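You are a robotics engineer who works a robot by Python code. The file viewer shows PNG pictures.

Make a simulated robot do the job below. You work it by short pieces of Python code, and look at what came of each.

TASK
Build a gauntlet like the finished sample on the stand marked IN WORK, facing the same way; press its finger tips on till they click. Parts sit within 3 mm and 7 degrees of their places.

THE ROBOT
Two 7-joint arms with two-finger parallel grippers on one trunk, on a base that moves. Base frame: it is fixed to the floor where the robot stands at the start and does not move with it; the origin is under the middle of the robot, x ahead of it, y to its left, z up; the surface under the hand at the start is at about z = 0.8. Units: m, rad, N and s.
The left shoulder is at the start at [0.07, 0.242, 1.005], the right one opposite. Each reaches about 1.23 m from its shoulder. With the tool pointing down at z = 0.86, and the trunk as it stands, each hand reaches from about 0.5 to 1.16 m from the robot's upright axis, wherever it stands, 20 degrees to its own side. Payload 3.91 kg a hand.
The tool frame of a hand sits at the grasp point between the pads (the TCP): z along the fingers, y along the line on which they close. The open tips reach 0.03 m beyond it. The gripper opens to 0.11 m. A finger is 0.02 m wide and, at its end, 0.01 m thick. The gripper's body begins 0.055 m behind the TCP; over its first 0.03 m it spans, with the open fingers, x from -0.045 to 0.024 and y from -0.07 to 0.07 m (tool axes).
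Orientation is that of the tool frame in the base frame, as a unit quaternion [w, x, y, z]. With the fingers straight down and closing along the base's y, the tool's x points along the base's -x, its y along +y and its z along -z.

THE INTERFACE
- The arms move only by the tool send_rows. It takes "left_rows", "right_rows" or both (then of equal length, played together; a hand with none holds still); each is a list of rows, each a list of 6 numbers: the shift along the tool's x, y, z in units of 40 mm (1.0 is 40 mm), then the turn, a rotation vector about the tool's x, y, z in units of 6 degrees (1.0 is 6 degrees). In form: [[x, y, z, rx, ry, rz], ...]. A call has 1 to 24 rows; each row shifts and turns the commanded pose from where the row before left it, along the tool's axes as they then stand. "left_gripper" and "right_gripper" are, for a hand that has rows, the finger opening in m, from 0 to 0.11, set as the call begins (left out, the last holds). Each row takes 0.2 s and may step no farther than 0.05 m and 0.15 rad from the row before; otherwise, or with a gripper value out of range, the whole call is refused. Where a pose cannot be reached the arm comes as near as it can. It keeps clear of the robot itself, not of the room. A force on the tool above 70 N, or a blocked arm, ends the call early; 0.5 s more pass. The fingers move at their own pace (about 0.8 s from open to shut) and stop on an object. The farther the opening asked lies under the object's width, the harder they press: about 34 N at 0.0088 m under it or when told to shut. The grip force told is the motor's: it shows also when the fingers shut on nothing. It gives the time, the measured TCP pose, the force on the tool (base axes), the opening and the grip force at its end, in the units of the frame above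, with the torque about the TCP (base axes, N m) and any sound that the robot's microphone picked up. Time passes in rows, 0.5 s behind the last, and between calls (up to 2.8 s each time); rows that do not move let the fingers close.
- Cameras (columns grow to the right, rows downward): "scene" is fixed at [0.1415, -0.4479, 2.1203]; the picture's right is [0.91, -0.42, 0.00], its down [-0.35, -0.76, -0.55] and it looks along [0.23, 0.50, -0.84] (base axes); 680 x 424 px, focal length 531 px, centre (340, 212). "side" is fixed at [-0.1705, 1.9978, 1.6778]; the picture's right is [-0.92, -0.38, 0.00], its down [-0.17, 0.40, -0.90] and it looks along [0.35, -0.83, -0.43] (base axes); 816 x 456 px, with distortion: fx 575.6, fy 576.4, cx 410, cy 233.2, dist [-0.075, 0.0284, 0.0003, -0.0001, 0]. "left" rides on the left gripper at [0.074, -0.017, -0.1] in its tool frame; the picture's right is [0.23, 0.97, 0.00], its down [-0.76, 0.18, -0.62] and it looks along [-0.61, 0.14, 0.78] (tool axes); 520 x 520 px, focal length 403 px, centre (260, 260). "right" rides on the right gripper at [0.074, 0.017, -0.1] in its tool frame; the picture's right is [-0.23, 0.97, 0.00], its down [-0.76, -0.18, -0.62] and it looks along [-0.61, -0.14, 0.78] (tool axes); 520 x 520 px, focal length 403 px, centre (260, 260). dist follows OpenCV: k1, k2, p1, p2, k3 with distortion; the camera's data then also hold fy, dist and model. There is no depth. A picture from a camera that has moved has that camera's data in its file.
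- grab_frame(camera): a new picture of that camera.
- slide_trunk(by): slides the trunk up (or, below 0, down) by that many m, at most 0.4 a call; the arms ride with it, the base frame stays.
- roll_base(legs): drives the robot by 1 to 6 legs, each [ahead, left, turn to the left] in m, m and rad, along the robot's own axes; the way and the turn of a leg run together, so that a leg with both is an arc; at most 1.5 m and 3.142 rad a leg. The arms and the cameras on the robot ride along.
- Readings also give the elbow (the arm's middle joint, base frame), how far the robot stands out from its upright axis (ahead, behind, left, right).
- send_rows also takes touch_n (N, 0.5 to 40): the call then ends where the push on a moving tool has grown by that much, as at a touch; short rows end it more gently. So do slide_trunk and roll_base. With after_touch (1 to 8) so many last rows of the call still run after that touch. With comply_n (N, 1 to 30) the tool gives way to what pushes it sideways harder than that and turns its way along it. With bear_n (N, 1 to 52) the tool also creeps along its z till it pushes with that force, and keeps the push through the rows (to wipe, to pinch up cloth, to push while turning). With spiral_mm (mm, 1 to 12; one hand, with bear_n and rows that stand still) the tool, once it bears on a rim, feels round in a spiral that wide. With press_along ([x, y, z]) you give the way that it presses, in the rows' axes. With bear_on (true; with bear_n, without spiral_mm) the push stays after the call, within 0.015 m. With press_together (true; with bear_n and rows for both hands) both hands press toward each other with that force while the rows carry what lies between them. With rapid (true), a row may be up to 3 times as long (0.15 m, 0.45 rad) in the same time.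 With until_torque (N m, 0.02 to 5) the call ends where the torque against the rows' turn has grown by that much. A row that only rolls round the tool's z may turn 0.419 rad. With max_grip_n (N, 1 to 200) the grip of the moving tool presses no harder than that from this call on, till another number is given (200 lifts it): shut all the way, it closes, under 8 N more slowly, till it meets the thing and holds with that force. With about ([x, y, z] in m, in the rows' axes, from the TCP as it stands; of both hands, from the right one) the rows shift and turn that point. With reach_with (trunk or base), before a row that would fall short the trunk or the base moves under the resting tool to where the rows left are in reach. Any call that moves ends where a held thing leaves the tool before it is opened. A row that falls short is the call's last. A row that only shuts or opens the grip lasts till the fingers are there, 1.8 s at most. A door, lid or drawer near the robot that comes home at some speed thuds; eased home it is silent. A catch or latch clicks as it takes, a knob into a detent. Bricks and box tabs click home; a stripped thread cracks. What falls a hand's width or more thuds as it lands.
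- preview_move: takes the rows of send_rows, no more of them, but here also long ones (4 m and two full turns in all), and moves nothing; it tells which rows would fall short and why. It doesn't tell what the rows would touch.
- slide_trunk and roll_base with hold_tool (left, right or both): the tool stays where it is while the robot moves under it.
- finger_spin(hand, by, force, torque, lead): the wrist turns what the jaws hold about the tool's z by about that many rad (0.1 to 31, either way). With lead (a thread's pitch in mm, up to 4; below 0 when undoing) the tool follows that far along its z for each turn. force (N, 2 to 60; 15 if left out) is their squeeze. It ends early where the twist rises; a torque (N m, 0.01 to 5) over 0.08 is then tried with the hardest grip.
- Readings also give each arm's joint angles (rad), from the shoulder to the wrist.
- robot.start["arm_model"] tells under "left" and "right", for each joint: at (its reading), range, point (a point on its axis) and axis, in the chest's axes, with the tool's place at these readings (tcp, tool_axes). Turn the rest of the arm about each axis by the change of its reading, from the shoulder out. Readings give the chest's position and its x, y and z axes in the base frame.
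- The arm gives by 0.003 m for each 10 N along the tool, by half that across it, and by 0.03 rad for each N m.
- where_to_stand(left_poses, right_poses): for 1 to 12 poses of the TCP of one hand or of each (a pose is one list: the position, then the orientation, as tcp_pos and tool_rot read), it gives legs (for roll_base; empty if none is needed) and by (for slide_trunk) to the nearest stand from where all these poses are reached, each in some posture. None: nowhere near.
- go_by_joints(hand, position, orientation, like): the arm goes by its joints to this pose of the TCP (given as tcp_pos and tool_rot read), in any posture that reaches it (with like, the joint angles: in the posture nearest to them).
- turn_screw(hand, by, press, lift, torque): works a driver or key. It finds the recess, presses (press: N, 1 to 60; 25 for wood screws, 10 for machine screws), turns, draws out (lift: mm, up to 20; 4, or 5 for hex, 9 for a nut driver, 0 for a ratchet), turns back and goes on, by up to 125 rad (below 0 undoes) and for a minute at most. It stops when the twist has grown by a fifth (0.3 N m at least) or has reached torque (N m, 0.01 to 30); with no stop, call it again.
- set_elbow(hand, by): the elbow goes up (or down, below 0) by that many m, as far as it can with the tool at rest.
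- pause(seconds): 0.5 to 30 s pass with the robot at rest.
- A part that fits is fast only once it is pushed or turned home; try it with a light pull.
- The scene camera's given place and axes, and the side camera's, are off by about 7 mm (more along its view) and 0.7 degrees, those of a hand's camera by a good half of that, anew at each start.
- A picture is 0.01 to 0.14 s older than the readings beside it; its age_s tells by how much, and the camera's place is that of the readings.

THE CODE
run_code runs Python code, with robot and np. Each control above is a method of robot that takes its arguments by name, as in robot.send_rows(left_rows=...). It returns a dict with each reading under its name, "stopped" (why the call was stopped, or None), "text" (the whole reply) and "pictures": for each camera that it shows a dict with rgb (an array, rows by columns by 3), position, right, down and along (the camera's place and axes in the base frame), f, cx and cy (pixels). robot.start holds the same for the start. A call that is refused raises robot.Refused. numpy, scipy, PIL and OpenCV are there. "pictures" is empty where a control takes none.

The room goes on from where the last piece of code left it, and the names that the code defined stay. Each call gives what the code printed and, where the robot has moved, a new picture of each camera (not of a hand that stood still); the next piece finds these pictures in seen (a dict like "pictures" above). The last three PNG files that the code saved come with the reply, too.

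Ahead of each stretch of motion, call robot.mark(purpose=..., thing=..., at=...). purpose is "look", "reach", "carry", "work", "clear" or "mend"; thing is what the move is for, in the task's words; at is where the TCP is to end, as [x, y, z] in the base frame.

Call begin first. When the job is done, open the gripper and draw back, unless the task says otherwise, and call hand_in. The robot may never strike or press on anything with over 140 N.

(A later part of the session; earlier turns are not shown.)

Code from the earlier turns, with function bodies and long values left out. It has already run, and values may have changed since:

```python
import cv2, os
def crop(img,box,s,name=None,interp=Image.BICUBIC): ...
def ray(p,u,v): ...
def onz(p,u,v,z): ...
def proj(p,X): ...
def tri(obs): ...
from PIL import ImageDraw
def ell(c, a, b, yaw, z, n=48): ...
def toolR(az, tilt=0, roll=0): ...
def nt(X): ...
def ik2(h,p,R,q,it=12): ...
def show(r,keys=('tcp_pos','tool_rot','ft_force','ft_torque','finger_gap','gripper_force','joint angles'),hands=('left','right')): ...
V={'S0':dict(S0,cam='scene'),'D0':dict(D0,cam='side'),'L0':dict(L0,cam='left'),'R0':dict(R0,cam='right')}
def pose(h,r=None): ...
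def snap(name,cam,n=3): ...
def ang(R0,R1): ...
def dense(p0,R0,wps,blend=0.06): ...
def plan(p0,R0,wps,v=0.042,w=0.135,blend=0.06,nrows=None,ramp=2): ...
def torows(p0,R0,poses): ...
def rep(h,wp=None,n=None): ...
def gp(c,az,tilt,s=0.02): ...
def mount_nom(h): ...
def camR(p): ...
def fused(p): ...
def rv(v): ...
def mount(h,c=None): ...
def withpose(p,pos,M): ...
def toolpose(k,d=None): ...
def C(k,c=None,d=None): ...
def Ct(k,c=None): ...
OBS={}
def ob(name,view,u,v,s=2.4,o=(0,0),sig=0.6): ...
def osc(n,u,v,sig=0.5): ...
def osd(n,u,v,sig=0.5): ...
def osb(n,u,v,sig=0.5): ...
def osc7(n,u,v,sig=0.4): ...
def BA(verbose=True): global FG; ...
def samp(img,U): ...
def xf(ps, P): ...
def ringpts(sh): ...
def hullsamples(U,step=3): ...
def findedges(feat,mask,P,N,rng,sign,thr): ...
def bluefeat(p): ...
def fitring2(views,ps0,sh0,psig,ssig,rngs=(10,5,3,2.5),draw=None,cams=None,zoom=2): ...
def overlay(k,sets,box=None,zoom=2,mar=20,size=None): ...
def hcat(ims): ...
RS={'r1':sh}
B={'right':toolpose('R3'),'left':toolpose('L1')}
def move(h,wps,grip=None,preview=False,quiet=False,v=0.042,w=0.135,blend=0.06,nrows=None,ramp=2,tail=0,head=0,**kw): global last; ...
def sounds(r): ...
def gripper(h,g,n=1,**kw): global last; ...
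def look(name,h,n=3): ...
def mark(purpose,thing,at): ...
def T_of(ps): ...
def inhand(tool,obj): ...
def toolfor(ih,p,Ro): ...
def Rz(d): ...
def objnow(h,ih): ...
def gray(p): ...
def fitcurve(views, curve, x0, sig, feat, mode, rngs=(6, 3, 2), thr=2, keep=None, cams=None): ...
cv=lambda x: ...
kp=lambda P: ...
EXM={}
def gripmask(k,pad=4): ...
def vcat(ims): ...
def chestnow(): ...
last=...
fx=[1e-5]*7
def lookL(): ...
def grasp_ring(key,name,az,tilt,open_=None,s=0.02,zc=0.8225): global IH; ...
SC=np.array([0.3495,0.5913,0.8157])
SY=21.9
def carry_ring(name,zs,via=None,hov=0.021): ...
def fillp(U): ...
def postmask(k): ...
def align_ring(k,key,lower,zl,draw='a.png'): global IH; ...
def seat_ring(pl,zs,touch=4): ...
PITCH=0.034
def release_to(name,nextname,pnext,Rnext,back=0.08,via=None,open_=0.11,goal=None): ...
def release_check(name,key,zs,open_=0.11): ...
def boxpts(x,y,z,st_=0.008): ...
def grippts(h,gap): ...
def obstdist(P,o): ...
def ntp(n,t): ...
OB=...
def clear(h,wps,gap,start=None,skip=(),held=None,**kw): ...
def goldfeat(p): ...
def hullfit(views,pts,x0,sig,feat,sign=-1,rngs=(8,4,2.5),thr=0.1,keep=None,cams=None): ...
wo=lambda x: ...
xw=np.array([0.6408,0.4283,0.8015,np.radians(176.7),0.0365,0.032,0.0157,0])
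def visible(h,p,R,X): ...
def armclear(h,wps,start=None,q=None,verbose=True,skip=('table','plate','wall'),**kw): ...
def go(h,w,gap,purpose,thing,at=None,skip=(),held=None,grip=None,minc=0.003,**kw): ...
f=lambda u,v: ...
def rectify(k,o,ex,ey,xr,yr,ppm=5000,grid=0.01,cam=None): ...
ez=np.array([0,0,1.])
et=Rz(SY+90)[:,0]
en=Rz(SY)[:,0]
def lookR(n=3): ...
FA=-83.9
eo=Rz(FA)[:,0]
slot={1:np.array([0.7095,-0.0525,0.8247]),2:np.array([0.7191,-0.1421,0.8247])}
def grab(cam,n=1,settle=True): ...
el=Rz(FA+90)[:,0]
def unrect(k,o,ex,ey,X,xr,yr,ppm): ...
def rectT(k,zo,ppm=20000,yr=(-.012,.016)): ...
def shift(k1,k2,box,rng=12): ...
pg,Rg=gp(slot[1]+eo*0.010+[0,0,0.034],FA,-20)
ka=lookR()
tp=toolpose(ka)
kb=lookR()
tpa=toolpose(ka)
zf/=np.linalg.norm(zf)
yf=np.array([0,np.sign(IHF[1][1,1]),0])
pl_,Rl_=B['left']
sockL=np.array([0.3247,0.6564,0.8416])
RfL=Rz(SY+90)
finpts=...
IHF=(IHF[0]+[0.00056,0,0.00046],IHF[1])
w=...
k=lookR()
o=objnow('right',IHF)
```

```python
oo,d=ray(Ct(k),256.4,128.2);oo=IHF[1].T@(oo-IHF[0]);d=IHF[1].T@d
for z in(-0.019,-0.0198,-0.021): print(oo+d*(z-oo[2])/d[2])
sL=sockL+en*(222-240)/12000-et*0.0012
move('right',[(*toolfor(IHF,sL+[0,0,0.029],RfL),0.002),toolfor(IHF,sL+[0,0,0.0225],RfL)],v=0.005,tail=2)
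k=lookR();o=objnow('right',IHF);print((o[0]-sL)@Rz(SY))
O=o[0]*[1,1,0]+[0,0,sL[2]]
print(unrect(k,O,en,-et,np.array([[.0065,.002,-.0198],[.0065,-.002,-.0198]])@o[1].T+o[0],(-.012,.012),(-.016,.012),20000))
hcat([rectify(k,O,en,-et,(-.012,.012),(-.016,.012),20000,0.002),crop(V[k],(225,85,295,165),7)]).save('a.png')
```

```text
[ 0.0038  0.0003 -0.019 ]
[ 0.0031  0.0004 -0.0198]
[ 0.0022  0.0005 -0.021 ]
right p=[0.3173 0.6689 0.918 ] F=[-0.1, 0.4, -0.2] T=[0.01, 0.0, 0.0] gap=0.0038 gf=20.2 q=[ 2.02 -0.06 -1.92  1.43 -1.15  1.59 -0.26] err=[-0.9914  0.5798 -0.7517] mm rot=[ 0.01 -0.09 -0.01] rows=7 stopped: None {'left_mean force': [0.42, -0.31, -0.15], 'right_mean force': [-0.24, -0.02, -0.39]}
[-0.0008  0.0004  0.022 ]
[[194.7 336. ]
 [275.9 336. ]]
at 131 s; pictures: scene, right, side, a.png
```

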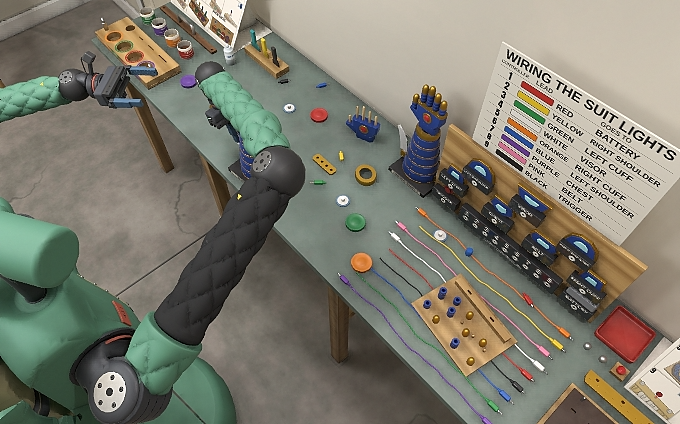

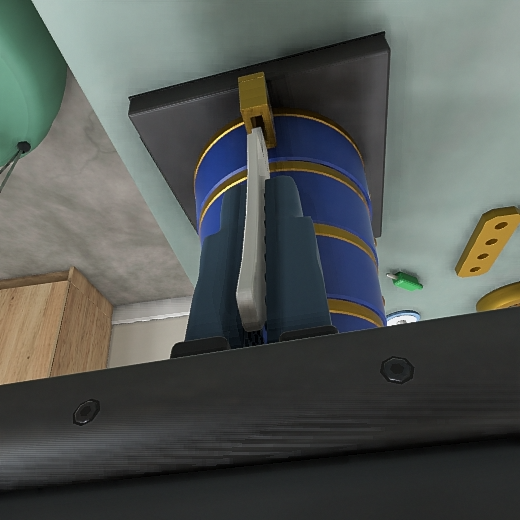

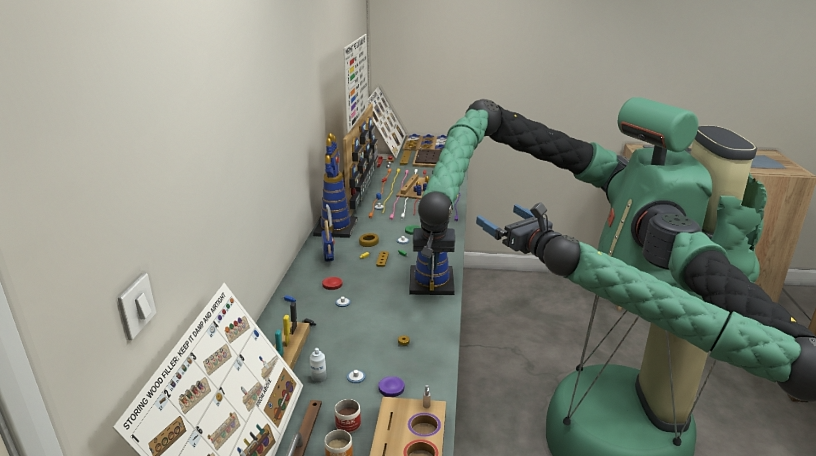

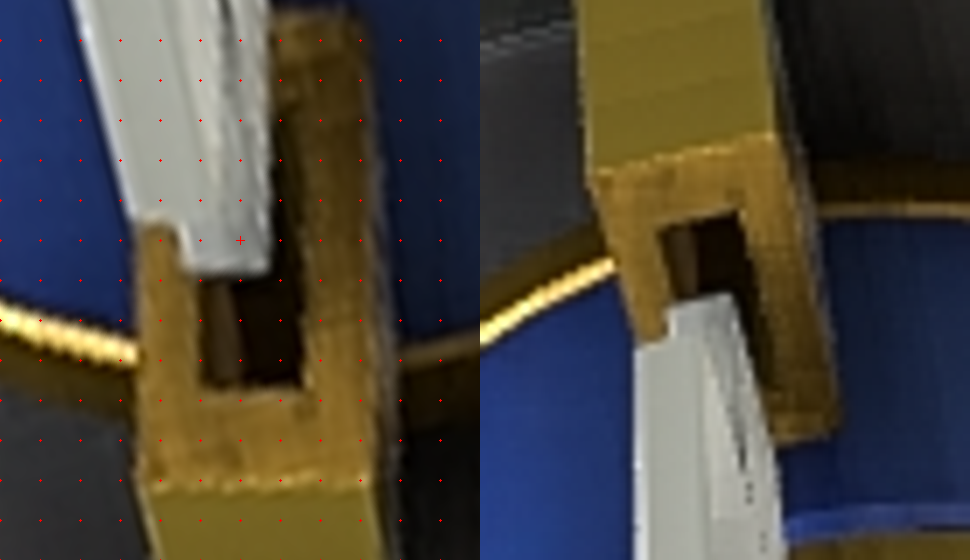

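```python
sL=O+en*0.00085+et*0.0003
mark('work','fin for the left socket',toolfor(IHF,sL,RfL)[0])
z0=o[0][2]-sL[2]
move('right',[(*toolfor(IHF,sL+[0,0,z0],RfL),0.0001),(*toolfor(IHF,sL+[0,0,z0-0.004],RfL),0.0001),toolfor(IHF,sL+[0,0,-0.005],RfL)],v=0.003,touch_n=3)
k=lookR();o=objnow('right',IHF);print((o[0]-sL)@Rz(SY))
O=o[0]*[1,1,0]+[0,0,sL[2]]
hcat([rectify(k,O,en,-et,(-.012,.012),(-.016,.012),20000,0.002),crop(V[k],(225,105,295,185),7)]).save('a.png')
```

```text
right p=[0.3188 0.6694 0.9152] F=[-0.8, -0.3, 0.7] T=[0.03, -0.04, 0.02] gap=0.0038 gf=20.8 q=[ 2.01 -0.06 -1.92  1.42 -1.15  1.59 -0.26] err=[ 0.7112  0.3921 23.9483] mm rot=[ 0.01 -0.09 -0.01] rows=12 stopped: stopped in row 4 (right hand): the force on the tool changed by as much as was asked; the commanded pose now lies on the row's line, as far along as the tool got {'stopped in row 4 (right hand)': "the force on the tool changed by as much as was asked; the commanded pose now lies on the row's line, as far along as the tool got"}
[ 0.0011 -0.0002  0.0187]
at 132 s; pictures: scene, right, side, a.png
```

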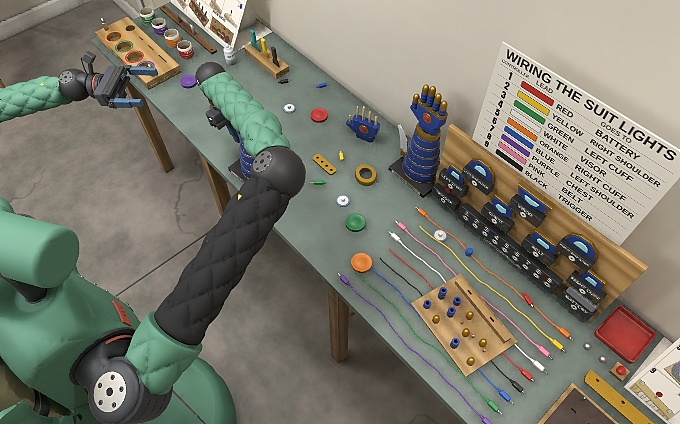

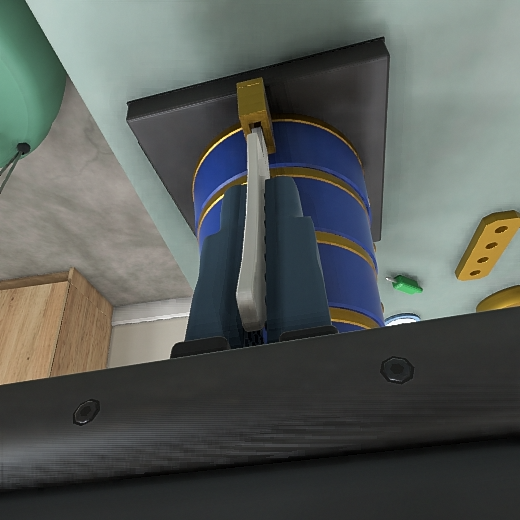

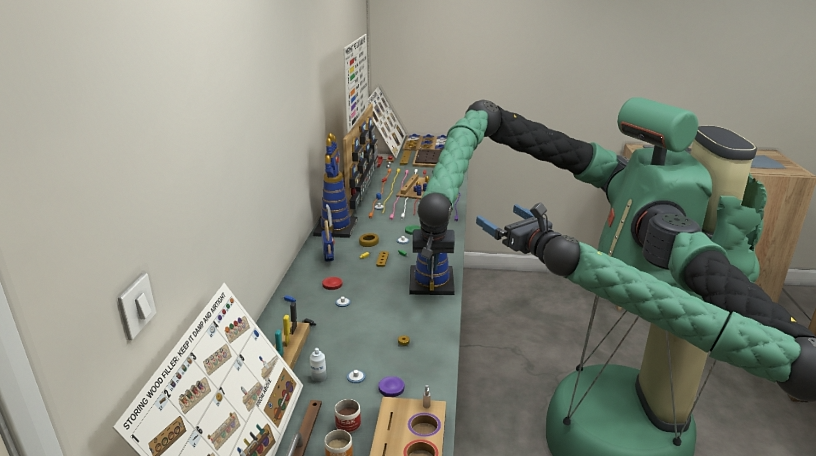

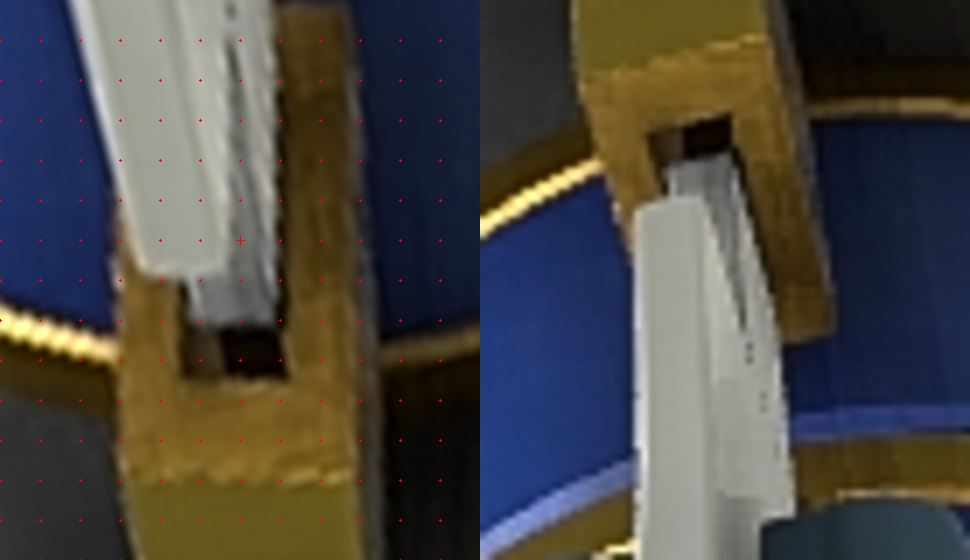

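```python
sL=O+et*0.0017-en*0.0001
mark('mend','fin for the left socket',toolfor(IHF,sL,RfL)[0])
z0=o[0][2]-sL[2]
move('right',[(*toolfor(IHF,sL+[0,0,z0+0.0012],RfL),0.0001),(*toolfor(IHF,sL+[0,0,z0-0.003],RfL),0.0001),toolfor(IHF,sL+[0,0,-0.005],RfL)],v=0.003,touch_n=3)
k=lookR();o=objnow('right',IHF);print((o[0]-sL)@Rz(SY))
O=o[0]*[1,1,0]+[0,0,sL[2]]
crop(V[k],(215,85,305,195),5,'a.png')
```

```text
right p=[0.3172 0.6692 0.8955] F=[0.2, 0.1, 1.8] T=[-0.01, 0.0, 0.03] gap=0.0038 gf=20.8 q=[ 1.99 -0.06 -1.93  1.43 -1.16  1.57 -0.25] err=[-1.2423 -1.5373  4.2483] mm rot=[0.21 0.21 0.03] rows=11 stopped: stopped in row 11 (right hand): the force on the tool changed by as much as was asked; the commanded pose now lies on the row's line, as far along as the tool got {'stopped in row 11 (right hand)': "the force on the tool changed by as much as was asked; the commanded pose now lies on the row's line, as far along as the tool got"}
[-0.0013 -0.     -0.0007]
at 135 s; pictures: scene, right, side, a.png
```

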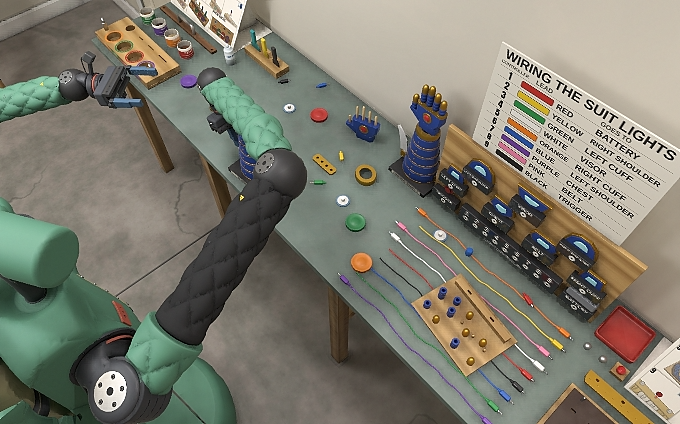

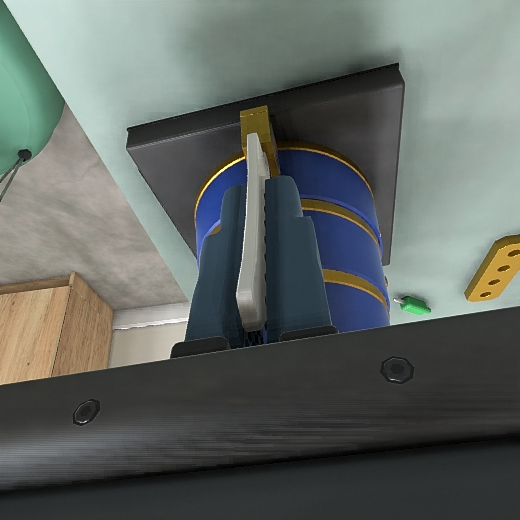

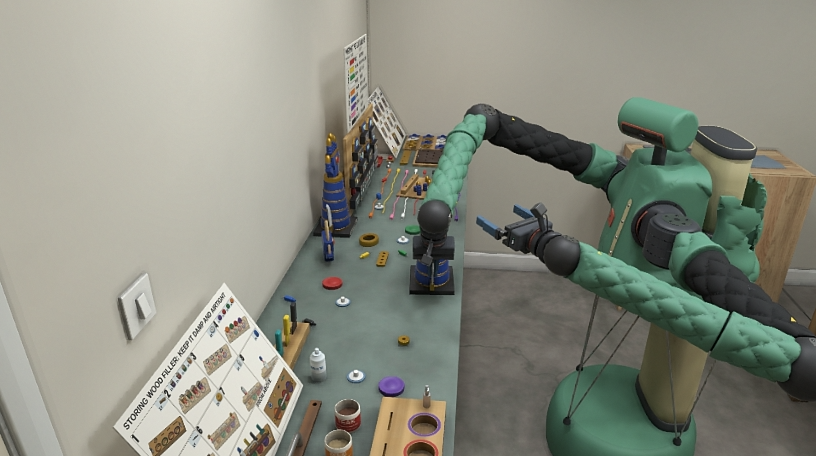

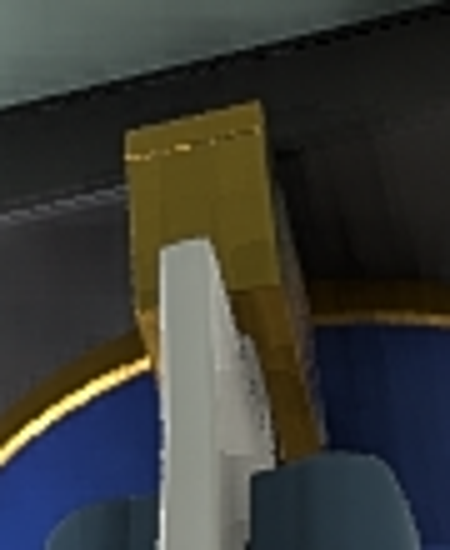

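```python
mark('clear','fin for the left socket',B['right'][0]+[0,0,0.17])
gripper('right',0.03)
p0,R0=B['right']
OB['finL']=('box',*(sL+et*0.018)[:2],SY,.002,.027,.932)
pg,Rg=np.array([0.6408,0.4283,0.835]),toolR(86.7,0)
w=[(p0+[0,0,0.19]+et*0.025,toolR(111.9,-10),0.06),((0.47,0.53,1.08),toolR(100,0),0.1),(pg+[0,0,0.075],Rg)]
go('right',w,0.085,'reach','gold wrist ring',at=pg,grip=0.085,skip=('table',))
k=lookR();snap('M2','left',3)
xw=hullfit([k],wo,xw,[.01,.01,.0007,.3,1e-5,1e-5,1e-5,1e-5],goldfeat);print(xw,np.degrees(xw[3]))
hcat([overlay(k,[hullsamples(proj(C(k),wo(xw)),4)[0]],size=500),crop(V['M2'],(130,130,330,330),2.5)]).save('a.png')
```

```text
right p=[0.3173 0.6689 0.8953] F=[-0.9, 0.0, -0.2] T=[-0.01, 0.01, -0.04] gap=0.0297 gf=0.0 q=[ 1.99 -0.06 -1.93  1.43 -1.16  1.57 -0.25] err=[-0.2248 -1.1209 -0.3293] mm rot=[-0.09  0.02 -0.03] rows=None stopped: None {'left_mean force': [0.23, -0.09, 0.07], 'right_mean force': [-0.17, 0.13, 0.95]}
clearance: [(('body', 'finL'), 15, 0.0), (('body', 'stack'), 17, 0.0), (('finger', 'stack1'), 23, 0.0), (('finger', 'post'), 27, 0.48), (('finger', 'stack2'), 30, 0.0), (('body', 'sample'), 32, 0.99)]
arm: [(('fore', 'post'), 48, 0.0), (('fore', 'sample'), 62, 0.96), (('fore', 'stack'), 68, 0.0)] joint margin (np.float64(0.33), 6, 0.25) err 0.0 q [ 1.82  0.42 -1.83  1.25 -1.3   1.5  -0.38] elbow [ 0.4  -0.01  1.12]
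right p=[0.6418 0.4273 0.9114] F=[-0.6, 0.8, -0.2] T=[0.01, 0.01, 0.04] gap=0.0848 gf=0.0 q=[ 1.91  0.42 -1.94  1.28 -1.22  1.44 -0.38] err=[ 1.  -1.   1.4] mm rot=[-0.49  0.01  0.06] rows=18 stopped: None {}
n [181] med 0.26
[0.6407 0.4291 0.8006 3.1008 0.0365 0.032  0.0157 0.    ] 177.66327622072254
at 140 s; pictures: scene, right, side, a.png
```

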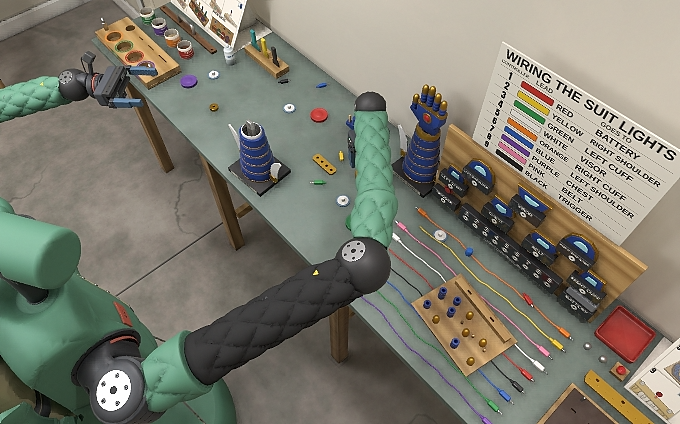

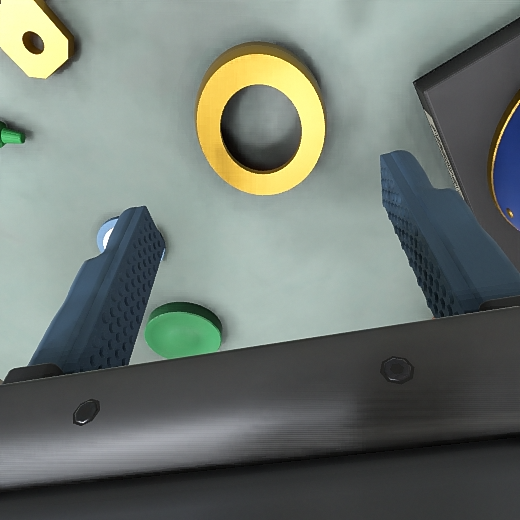

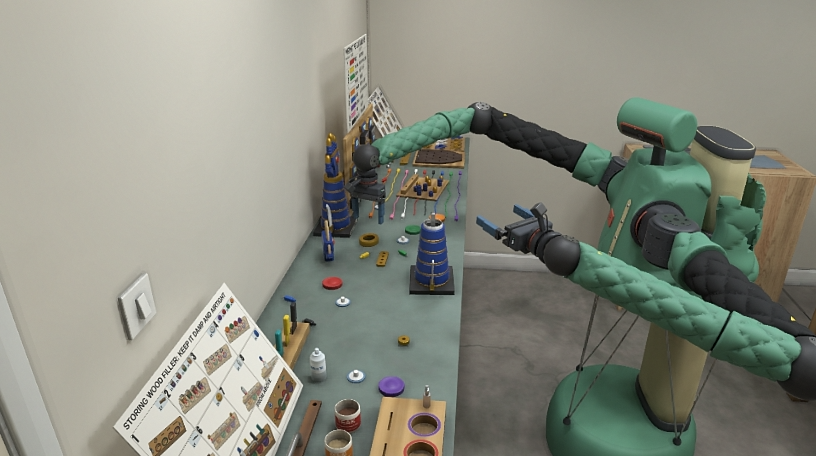

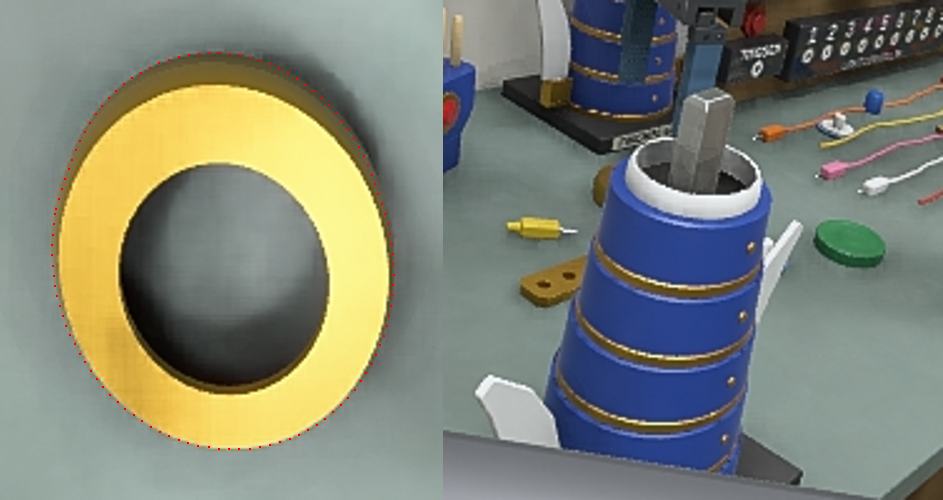

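```python
xw=hullfit([k,'R1','L0'],wo,xw,[.01,.01,.0005,.3,.002,.002,.002,.001],goldfeat,thr=0.15);print(xw,np.degrees(xw[3]))
xw=hullfit([k],wo,xw,[.01,.01,.0005,.3,1e-5,1e-5,1e-5,1e-5],goldfeat,thr=0.15);print(xw,np.degrees(xw[3]))
pg,Rg=np.array([xw[0],xw[1],0.8352]),toolR(np.degrees(xw[3])-90,0)
move('right',[(pg+[0,0,0.035],Rg,0.02),(pg,Rg)],v=0.018)
assert not last['stopped'] and np.linalg.norm(last['right_ft_force'])<4
gripper('right',0.0,max_grip_n=20)
k=lookR()
xg=hullfit([k],wo,xw,[.01,.01,.001,.3,1e-5,1e-5,1e-5,1e-5],goldfeat,thr=0.15);print(xg,np.degrees(xg[3]))
IHW=inhand(toolpose(k),(xg[:3],rv([0,0,xg[3]])));print(IHW)
overlay(k,[hullsamples(proj(C(k),wo(xg)),4)[0]],size=500).save('a.png')
```

```text
n [159, 60, 37] med 0.21
[0.6407 0.4288 0.8006 3.1027 0.0368 0.0321 0.0156 0.0004] 177.77247823085543
n [160] med 0.22
[0.6407 0.4288 0.8005 3.1083 0.0368 0.0321 0.0156 0.0004] 178.09314220646223
right p=[0.6407 0.4287 0.8346] F=[-0.2, 0.4, 0.2] T=[0.01, 0.0, -0.01] gap=0.0848 gf=0.3 q=[ 1.83  0.42 -1.97  1.3  -1.26  1.36 -0.39] err=[ 0.0052 -0.1302 -0.6   ] mm rot=[0.25 0.24 0.12] rows=7 stopped: None {}
right p=[0.6404 0.4298 0.8333] F=[-0.1, -0.5, -0.9] T=[-0.01, 0.01, -0.01] gap=0.0641 gf=19.6 q=[ 1.83  0.42 -1.96  1.3  -1.26  1.36 -0.39] err=[-0.2948  0.9698 -1.9   ] mm rot=[0.25 0.24 0.12] rows=None stopped: None {'left_mean force': [0.18, 0.16, -0.12], 'right_mean force': [0.17, -0.03, 0.08]}
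n [159] med 0.25
[0.6401 0.4277 0.8005 3.1149 0.0368 0.0321 0.0156 0.0004] 178.47348729323406
(array([-0.0022, -0.0002,  0.0335]), array([[-0.0048, -1.    ,  0.0034],
       [-1.    ,  0.0048, -0.0037],
       [ 0.0037, -0.0034, -1.    ]]))
at 143 s; pictures: scene, right, side, a.png
```

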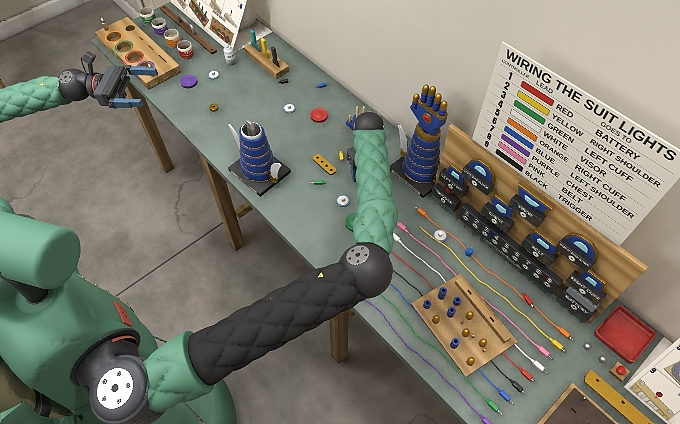

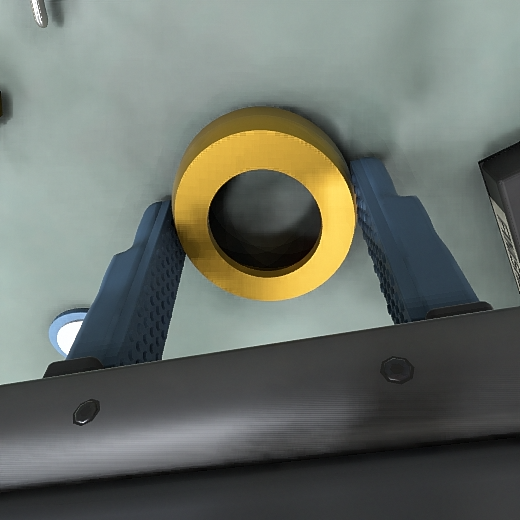

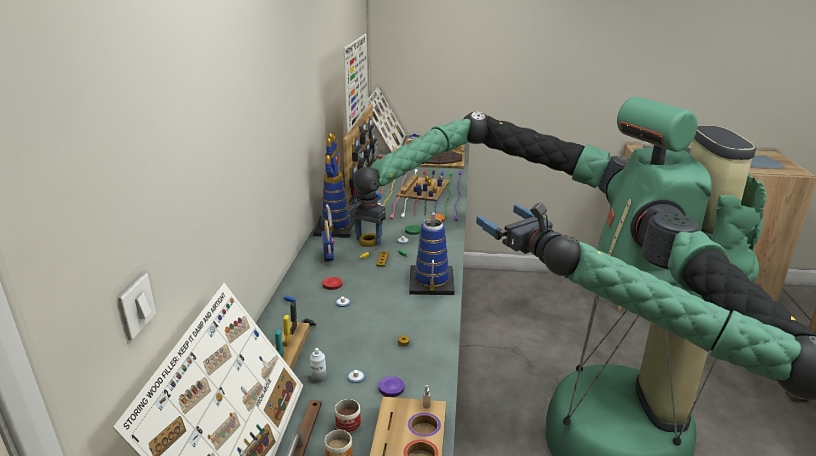

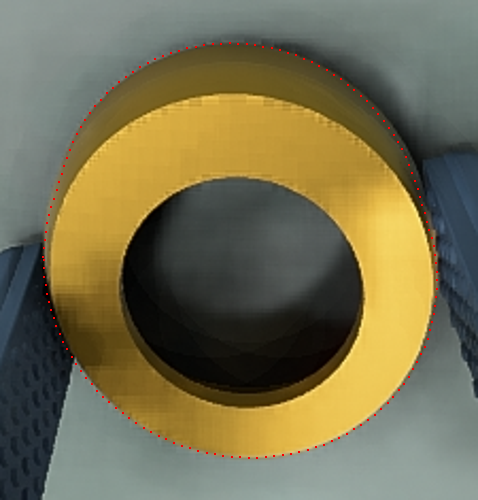

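```python
ZW=SC[2]+5*PITCH
o=objnow('right',IHW);Rf=Rz(SY+180)
wpts=np.r_[ell((0,0),.037,.032,0,0,24),ell((0,0),.037,.032,0,0.016,24)]@IHW[1].T+IHW[0]
w=[(*toolfor(IHW,o[0]+[0,0,0.06],o[1]),0.05),(*toolfor(IHW,[0.46,0.53,1.05],Rz(SY+175)),0.08),(*toolfor(IHW,[SC[0],SC[1],1.05],Rf),0.012),toolfor(IHW,[SC[0],SC[1],ZW+0.02],Rf)]
go('right',w,0.064,'carry','gold wrist ring',at=toolfor(IHW,[SC[0],SC[1],ZW],Rf)[0],held=wpts,skip=('table',),v=0.036)
k=lookR();snap('M3','left',3)
o=objnow('right',IHW);c=C(k)
xg=np.r_[o[0],np.radians(SY+180),xw[4:]]
EXM[k]=cv2.dilate(fillp(proj(c,wo(xg))),np.ones((7,7),np.uint8))
pl,_=fitring2([k],np.r_[SC[:2],ZW-PITCH,np.radians(SY+180),0,0],RS['r5'],[.005,.005,.0007,.01,.001,.001],fx,rngs=(6,4,2.5))
print('held',o[0],(o[0]-pl[:3])@Rz(SY))
xm=hullfit(['M3'],wo,xg,[.01,.01,.002,.01,1e-5,1e-5,1e-5,1e-5],goldfeat,thr=0.15,rngs=(5,3,2))
pm_,_=fitring2(['M3'],np.r_[SC[:2],ZW-PITCH,np.radians(SY+180),0,0],RS['r5'],[.005,.005,.0007,.01,.001,.001],fx,rngs=(4,2.5));print(xm[:3])
hcat([overlay(k,[hullsamples(proj(c,wo(xg)),5)[0],hullsamples(proj(c,xf(pl,ringpts(RS['r5'])[1])),5)[0],hullsamples(proj(c,xf(pl,ringpts(RS['r5'])[0])),5)[0]],size=600),crop(V['M3'],(170,130,290,250),5)]).save('a.png')
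```

```text
clearance: [(('held', 'stack'), 14, 0.98), (('finger', 'stack'), 17, 0.98), (('held', 'post'), 23, 0.94), (('finger', 'post'), 26, 0.98), (('cam', 'hand'), 30, 0.0), (('body', 'sample'), 31, 0.0)]
arm: [(('fore', 'sample'), 62, 0.05), (('fore', 'hand'), 108, 0.0), (('fore', 'sfin'), 116, 0.0)] joint margin (np.float64(0.4), 6, 0.63) err 0.0 q [ 2.04  0.2  -1.74  1.55 -1.11  1.52 -0.31] elbow [0.35 0.09 1.24]
right p=[0.3496 0.5966 1.0393] F=[0.1, -0.2, -0.3] T=[0.01, 0.04, -0.01] gap=0.0641 gf=19.3 q=[ 2.06  0.21 -1.76  1.57 -1.09  1.5  -0.3 ] err=[0.6102 3.2207 0.0498] mm rot=[-0.17  0.05 -0.28] rows=16 stopped: None {}
fit [0.35   0.5897 0.9517] yaw 201.9 tilt [ 0. -0.] shape [39.7 35.2  1.3 32.   7.5  7.6 39. ] n 73 med 0.02
held [0.35   0.5937 1.0063] [0.0015 0.0037 0.0546]
n [50] med 0.33
fit [0.3505 0.5884 0.9517] yaw 201.9 tilt [ 0. -0.] shape [39.7 35.2  1.3 32.   7.5  7.6 39. ] n 68 med 0.18
[0.3301 0.6057 1.0163]
at 147 s; pictures: scene, right, side, a.png
```

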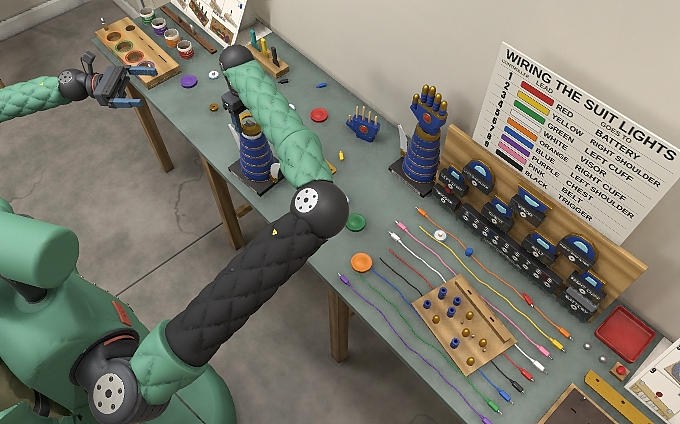

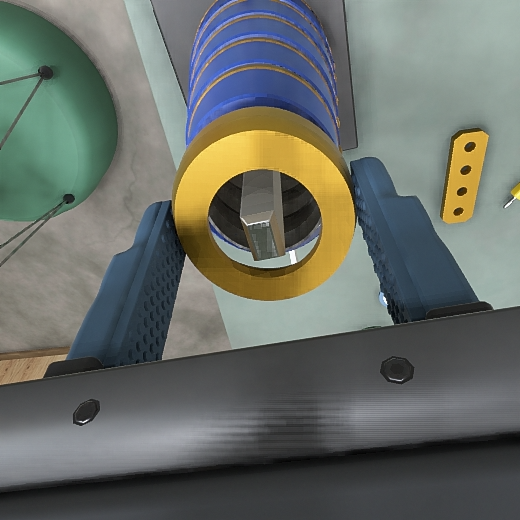

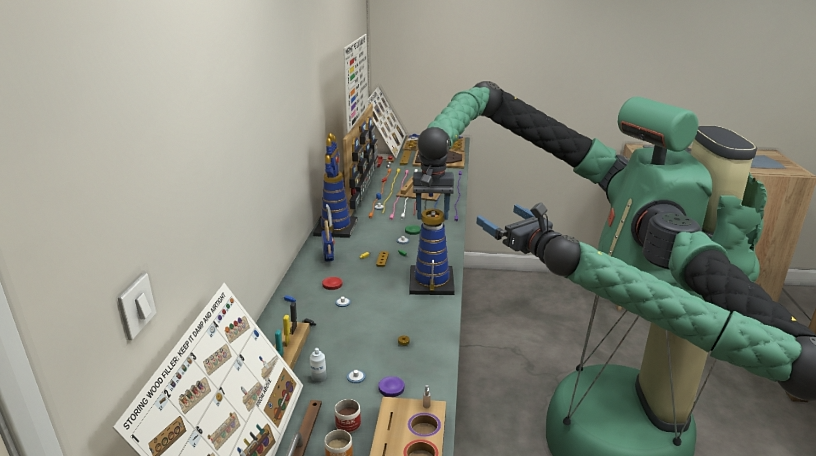

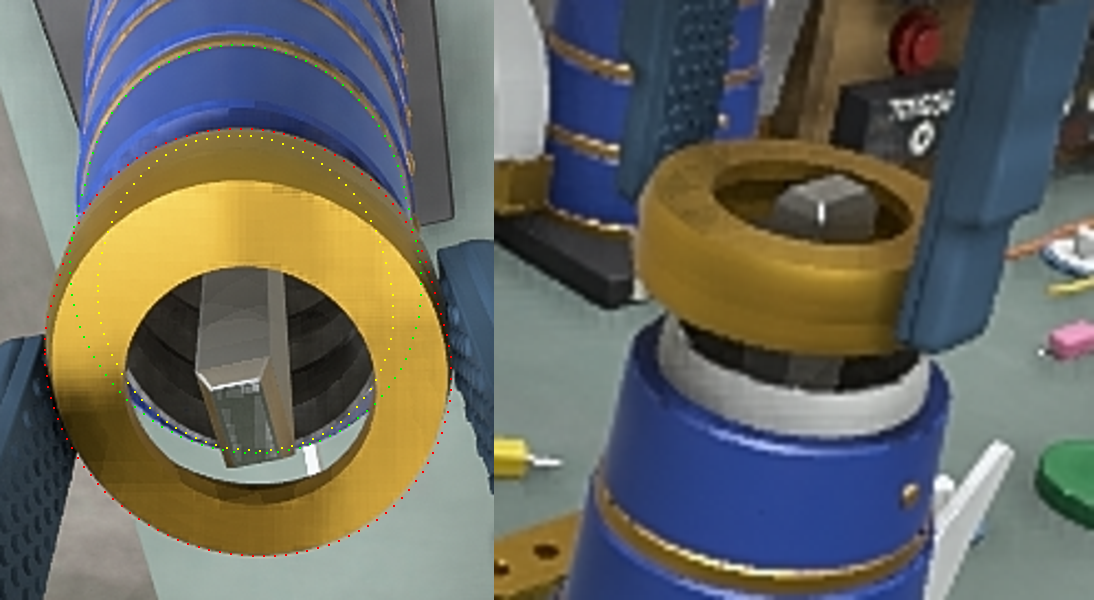

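```python
cM=C('M3');dv=np.r_[(SC-cM['position'])[:2],0];dv/=np.linalg.norm(dv);lv=np.cross(dv,ez)
print(lv@Rz(SY))
im=rectify('M3',np.r_[SC[:2],ZW],lv,ez,(-.05,.05),(-.02,.055),7000,0.005)
d=ImageDraw.Draw(im)
for S,col in((wo(xg),'yellow'),(xf(np.r_[SC[:2],ZW-PITCH,np.radians(SY+180),0,0],ringpts(RS['r5'])[1]),'lime')):
    for u,v in unrect('M3',np.r_[SC[:2],ZW],lv,ez,S,(-.05,.05),(-.02,.055),7000): d.point([u,v],fill=col)
hcat([rectify(k,np.r_[SC[:2],1.0256],en,et,(-.015,.015),(-.018,.018),15000,0.005),im]).save('a.png')
```

```text
[-0.846  -0.5332  0.    ]
at 147 s; pictures: a.png
```

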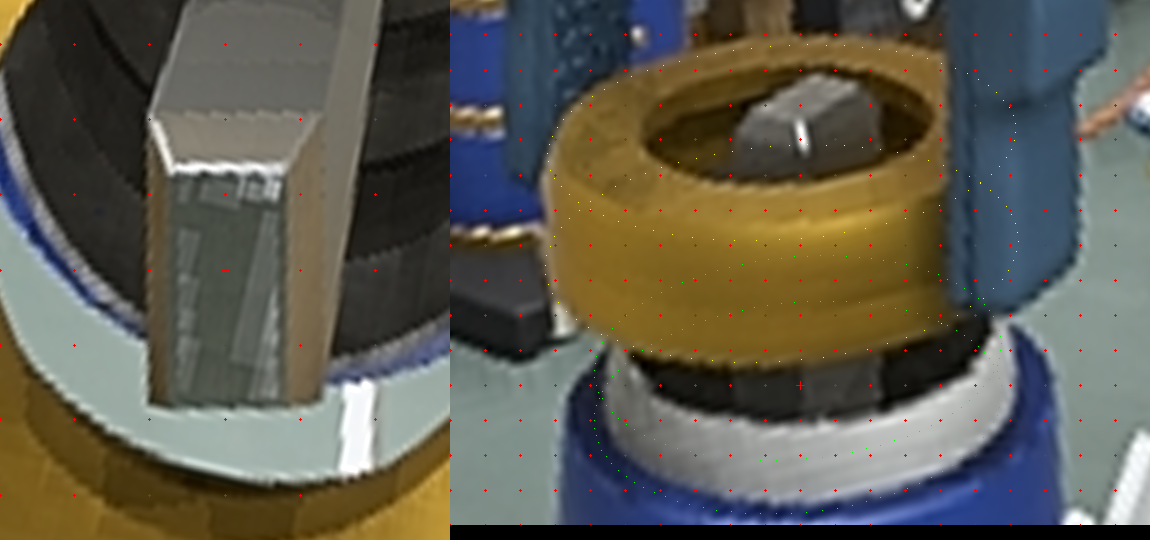

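```python
T=SC-en*0.0002-et*0.0016
move('right',[(*toolfor(IHW,[T[0],T[1],ZW+0.012],Rf),0.002),toolfor(IHW,[T[0],T[1],ZW-0.003],Rf)],v=0.004,touch_n=4)
k=lookR();snap('M4','left',3);print(objnow('right',IHW)[0],ZW)
crop(V['M4'],(170,140,290,250),5,'a.png')
```

```text
right p=[0.3486 0.591  1.0187] F=[-0.4, 0.2, 2.3] T=[-0.07, 0.03, 0.0] gap=0.0641 gf=19.3 q=[ 2.06  0.22 -1.78  1.6  -1.1   1.46 -0.3 ] err=[-0.801  -0.8202  2.4498] mm rot=[ 0.18 -0.05 -0.18] rows=9 stopped: stopped in row 9 (right hand): the force on the tool changed by as much as was asked; the commanded pose now lies on the row's line, as far along as the tool got {'stopped in row 9 (right hand)': "the force on the tool changed by as much as was asked; the commanded pose now lies on the row's line, as far along as the tool got"}
[0.349  0.5888 0.9851] 0.9857
at 149 s; pictures: scene, right, side, a.png
```

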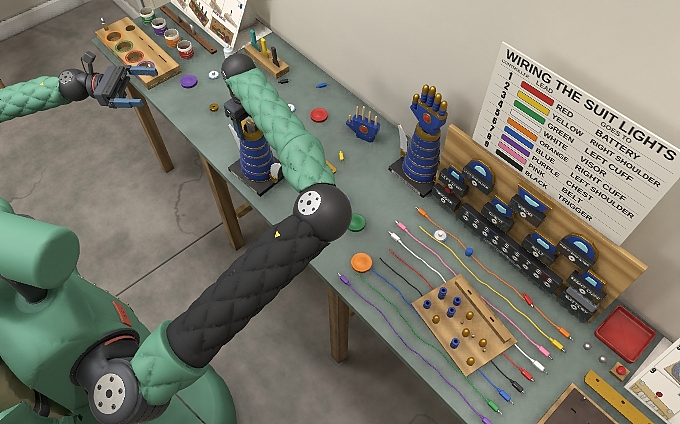

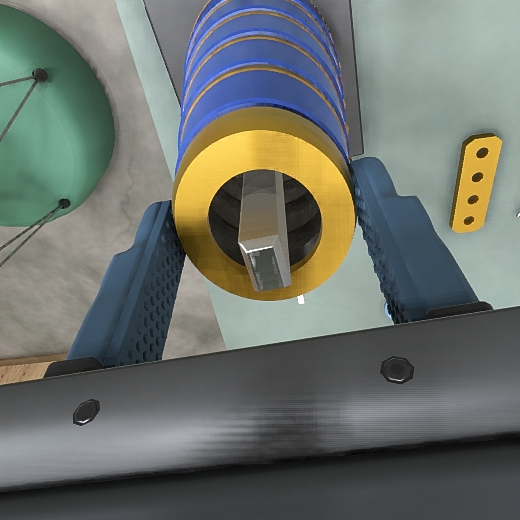

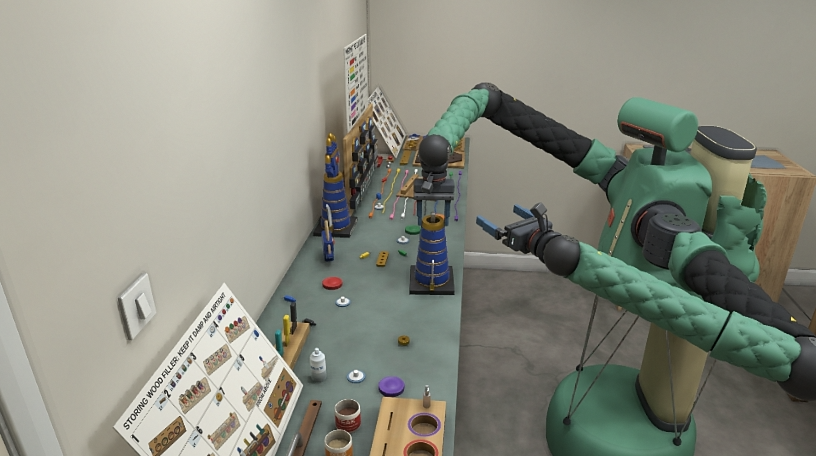

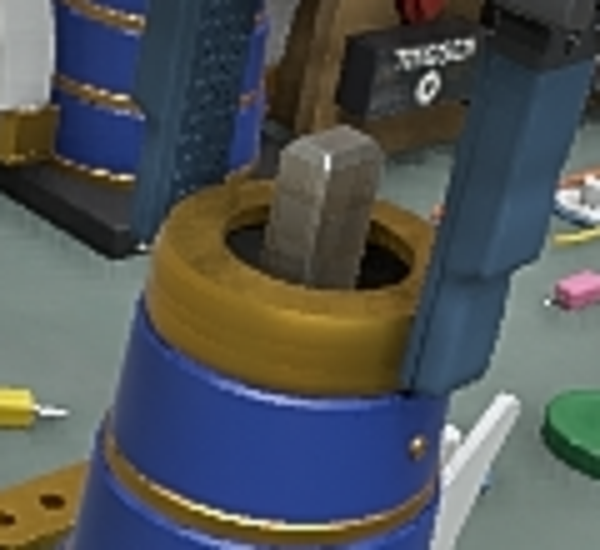

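```python
hcat([crop(V['L0'],(135,200,255,310),5),crop(V['S0'],(340,100,386,146),12)]).save('a.png')
hcat([crop(V['M'],(95,120,155,212),6),crop(V['R1'],(235,275,345,355),5)]).save('b.png')
```

```text
at 149 s; pictures: a.png, b.png
```

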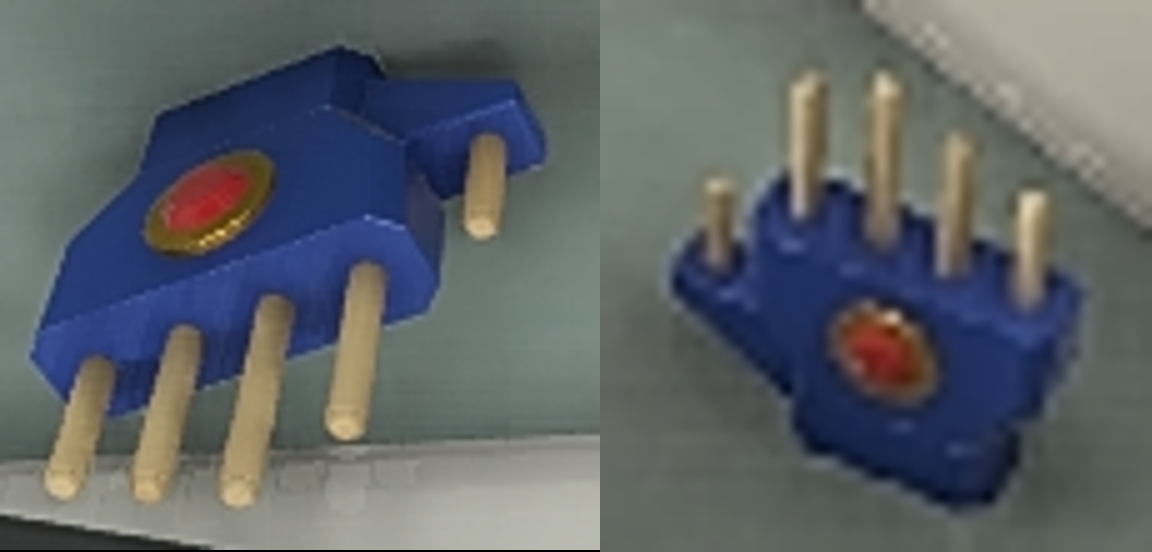

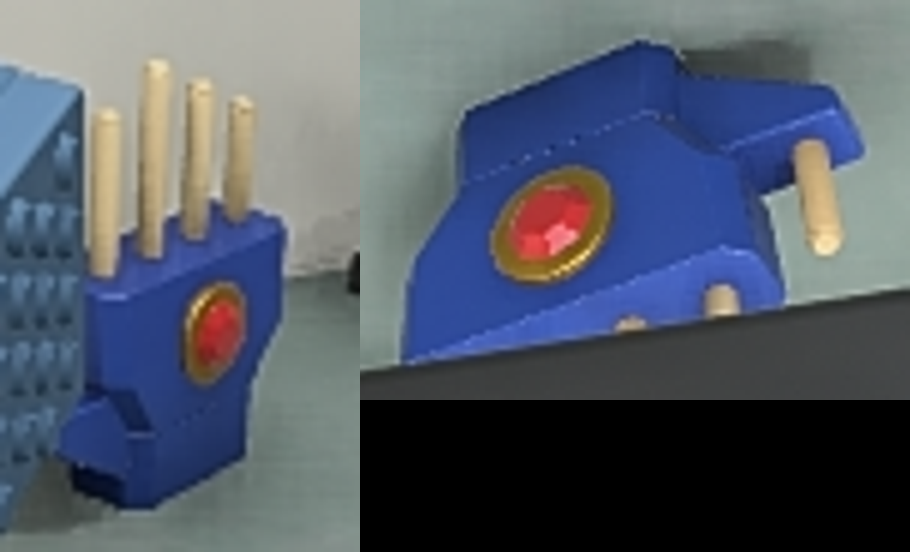

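```python
l0=lambda u,v:(C('L0'),135+u/5,200+v/5)
s0=lambda u,v:(C('S0'),340+(u-600)/12,100+v/12)
mm=lambda u,v:(C('M'),95+u/6,120+v/6)
r1=lambda u,v:(C('R1'),235+(u-360)/5,275+v/5)
HP=dict(index=[l0(344,427),s0(808,80),mm(107,111)],middle=[l0(238,494),s0(884,79),mm(157,62)],ring=[l0(149,490),s0(960,140),mm(201,81)],little=[l0(62,488),s0(1034,197),mm(242,98)],thumb=[l0(481,228),s0(719,184),r1(825,243)],
 ib=[l0(367,277),s0(805,210),mm(103,272),r1(721,299)],mb=[l0(275,309),s0(881,240),mm(151,253)],rb=[l0(184,338),s0(953,270),mm(196,235)],lb=[l0(97,370),s0(1027,301),mm(238,216)],tb=[l0(487,147),s0(721,262),r1(811,153)],
 topFL=[l0(366,214),mm(121,297),r1(727,245)],topFR=[l0(42,329),mm(281,232)],botFL=[l0(338,45),mm(155,507),r1(640,41)],botFR=[l0(157,115),mm(245,455),r1(468,110)],jewel=[l0(207,197),mm(217,331),r1(552,222)],thumbFL=[l0(521,108),r1(841,113)])
HX={n:tri(o) for n,o in HP.items()}
d=HX['topFL'][0]-HX['topFR'][0];d2=HX['ib'][0]-HX['lb'][0];HY=np.degrees(np.arctan2(d2[1],d2[0]))-90;print(HY,np.degrees(np.arctan2(d[1],d[0]))-90)
HC=(HX['ib'][0]+HX['lb'][0]+HX['mb'][0]+HX['rb'][0])/4*[1,1,0]+[0,0,0.8015];print(HC)
for n,(X,e) in HX.items(): print(n,((X-HC)@Rz(HY)*1e3).round(1),np.abs(e).max())
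```

```text
35.72944398870861 36.29342600889832
[0.7131 0.5753 0.8015]
index [ -0.1  33.7 122.1] 0.3
middle [  0.1  12.1 132.1] 0.5
ring [  0.4 -10.2 121.6] 0.7
little [  0.5 -32.3 111.9] 0.4
thumb [ 0.5 59.4 69.8] 0.5
ib [-0.  33.3 74.4] 0.4
mb [ 0.2 10.7 74. ] 0.7
rb [ -0.2 -11.   74.1] 0.5
lb [ -0.  -33.   74.4] 0.7
tb [ 1.1 58.9 40.1] 0.4
topFL [-13.1  40.9  73. ] 0.9
topFR [-12.3 -38.9  72. ] 0.1
botFL [-16.   25.8   1.1] 0.4
botFR [-14.8 -23.6   0.4] 0.4
jewel [-18.5   1.7  52.9] 0.1
thumbFL [-4.5 69.5 37.9] 0.1
at 149 s; pictures: none, as the robot has not moved
```

```python
HY=35.8
for u,v in((250,705),(600,688),(950,674),(1240,659)): print(nt(onz(C('L0'),u/2.4,v/2.4,0.8015)),end=' ')
A_,B_=onz(C('L0'),250/2.4,705/2.4,0.8015),onz(C('L0'),1240/2.4,659/2.4,0.8015);d=(B_-A_)/np.linalg.norm(B_-A_);wn=np.degrees(np.arctan2(d[1],d[0]))-90;print(wn)
OB['wall']=('box',*((A_+B_)/2+Rz(wn)[:,0]*0.1)[:2],wn,.1,2,3)
OB['hand']=('box',HC[0],HC[1],HY,.014,.046,.875);OB['pins']=('box',HC[0],HC[1],HY,.004,.037,.934)
OB['stack']=('cyl',SC[0],SC[1],0.040,1.002)
pg,Rg=HC+Rz(HY)@[0,0.026,0.0845],toolR(HY+90,0)
p0,R0=B['right']
w=[(p0+[0,0,0.06],R0,0.04),((0.55,0.62,1.03),toolR(120,0),0.1),(pg+[0,0,0.09],Rg,0.01),(pg,Rg)]
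clear('right',w,0.06,skip=('table','stack'));armclear('right',w)
ps=plan(p0,R0,w);print(robot.preview_move(right_rows=torows(p0,R0,ps))['text'])
```

```text
[0.9568 0.1928 0.8015] [0.9592 0.3957 0.8015] [0.9637 0.5931 0.8015] [0.9649 0.7525 0.8015] 16.826159046912153
clearance: [(('body', 'pins'), 7, 0.98), (('finger', 'post'), 13, 0.19), (('finger', 'hand'), 16, 0.94), (('finger', 'pins'), 22, 0.75), (('body', 'wall'), 32, 0.81), (('body', 'post'), 53, 0.0)]
arm: [(('fore', 'pins'), 94, 0.95), (('fore', 'sample'), 117, 0.95), (('fore', 'sfin'), 141, 0.95)] joint margin (np.float64(0.33), 2, 0.74) err 0.0 q [ 1.69 -0.03 -1.74  0.53 -1.36  1.59 -1.3 ] elbow [0.36 0.23 1.06]
every row is in reach
at 149 s; pictures: scene, side
```

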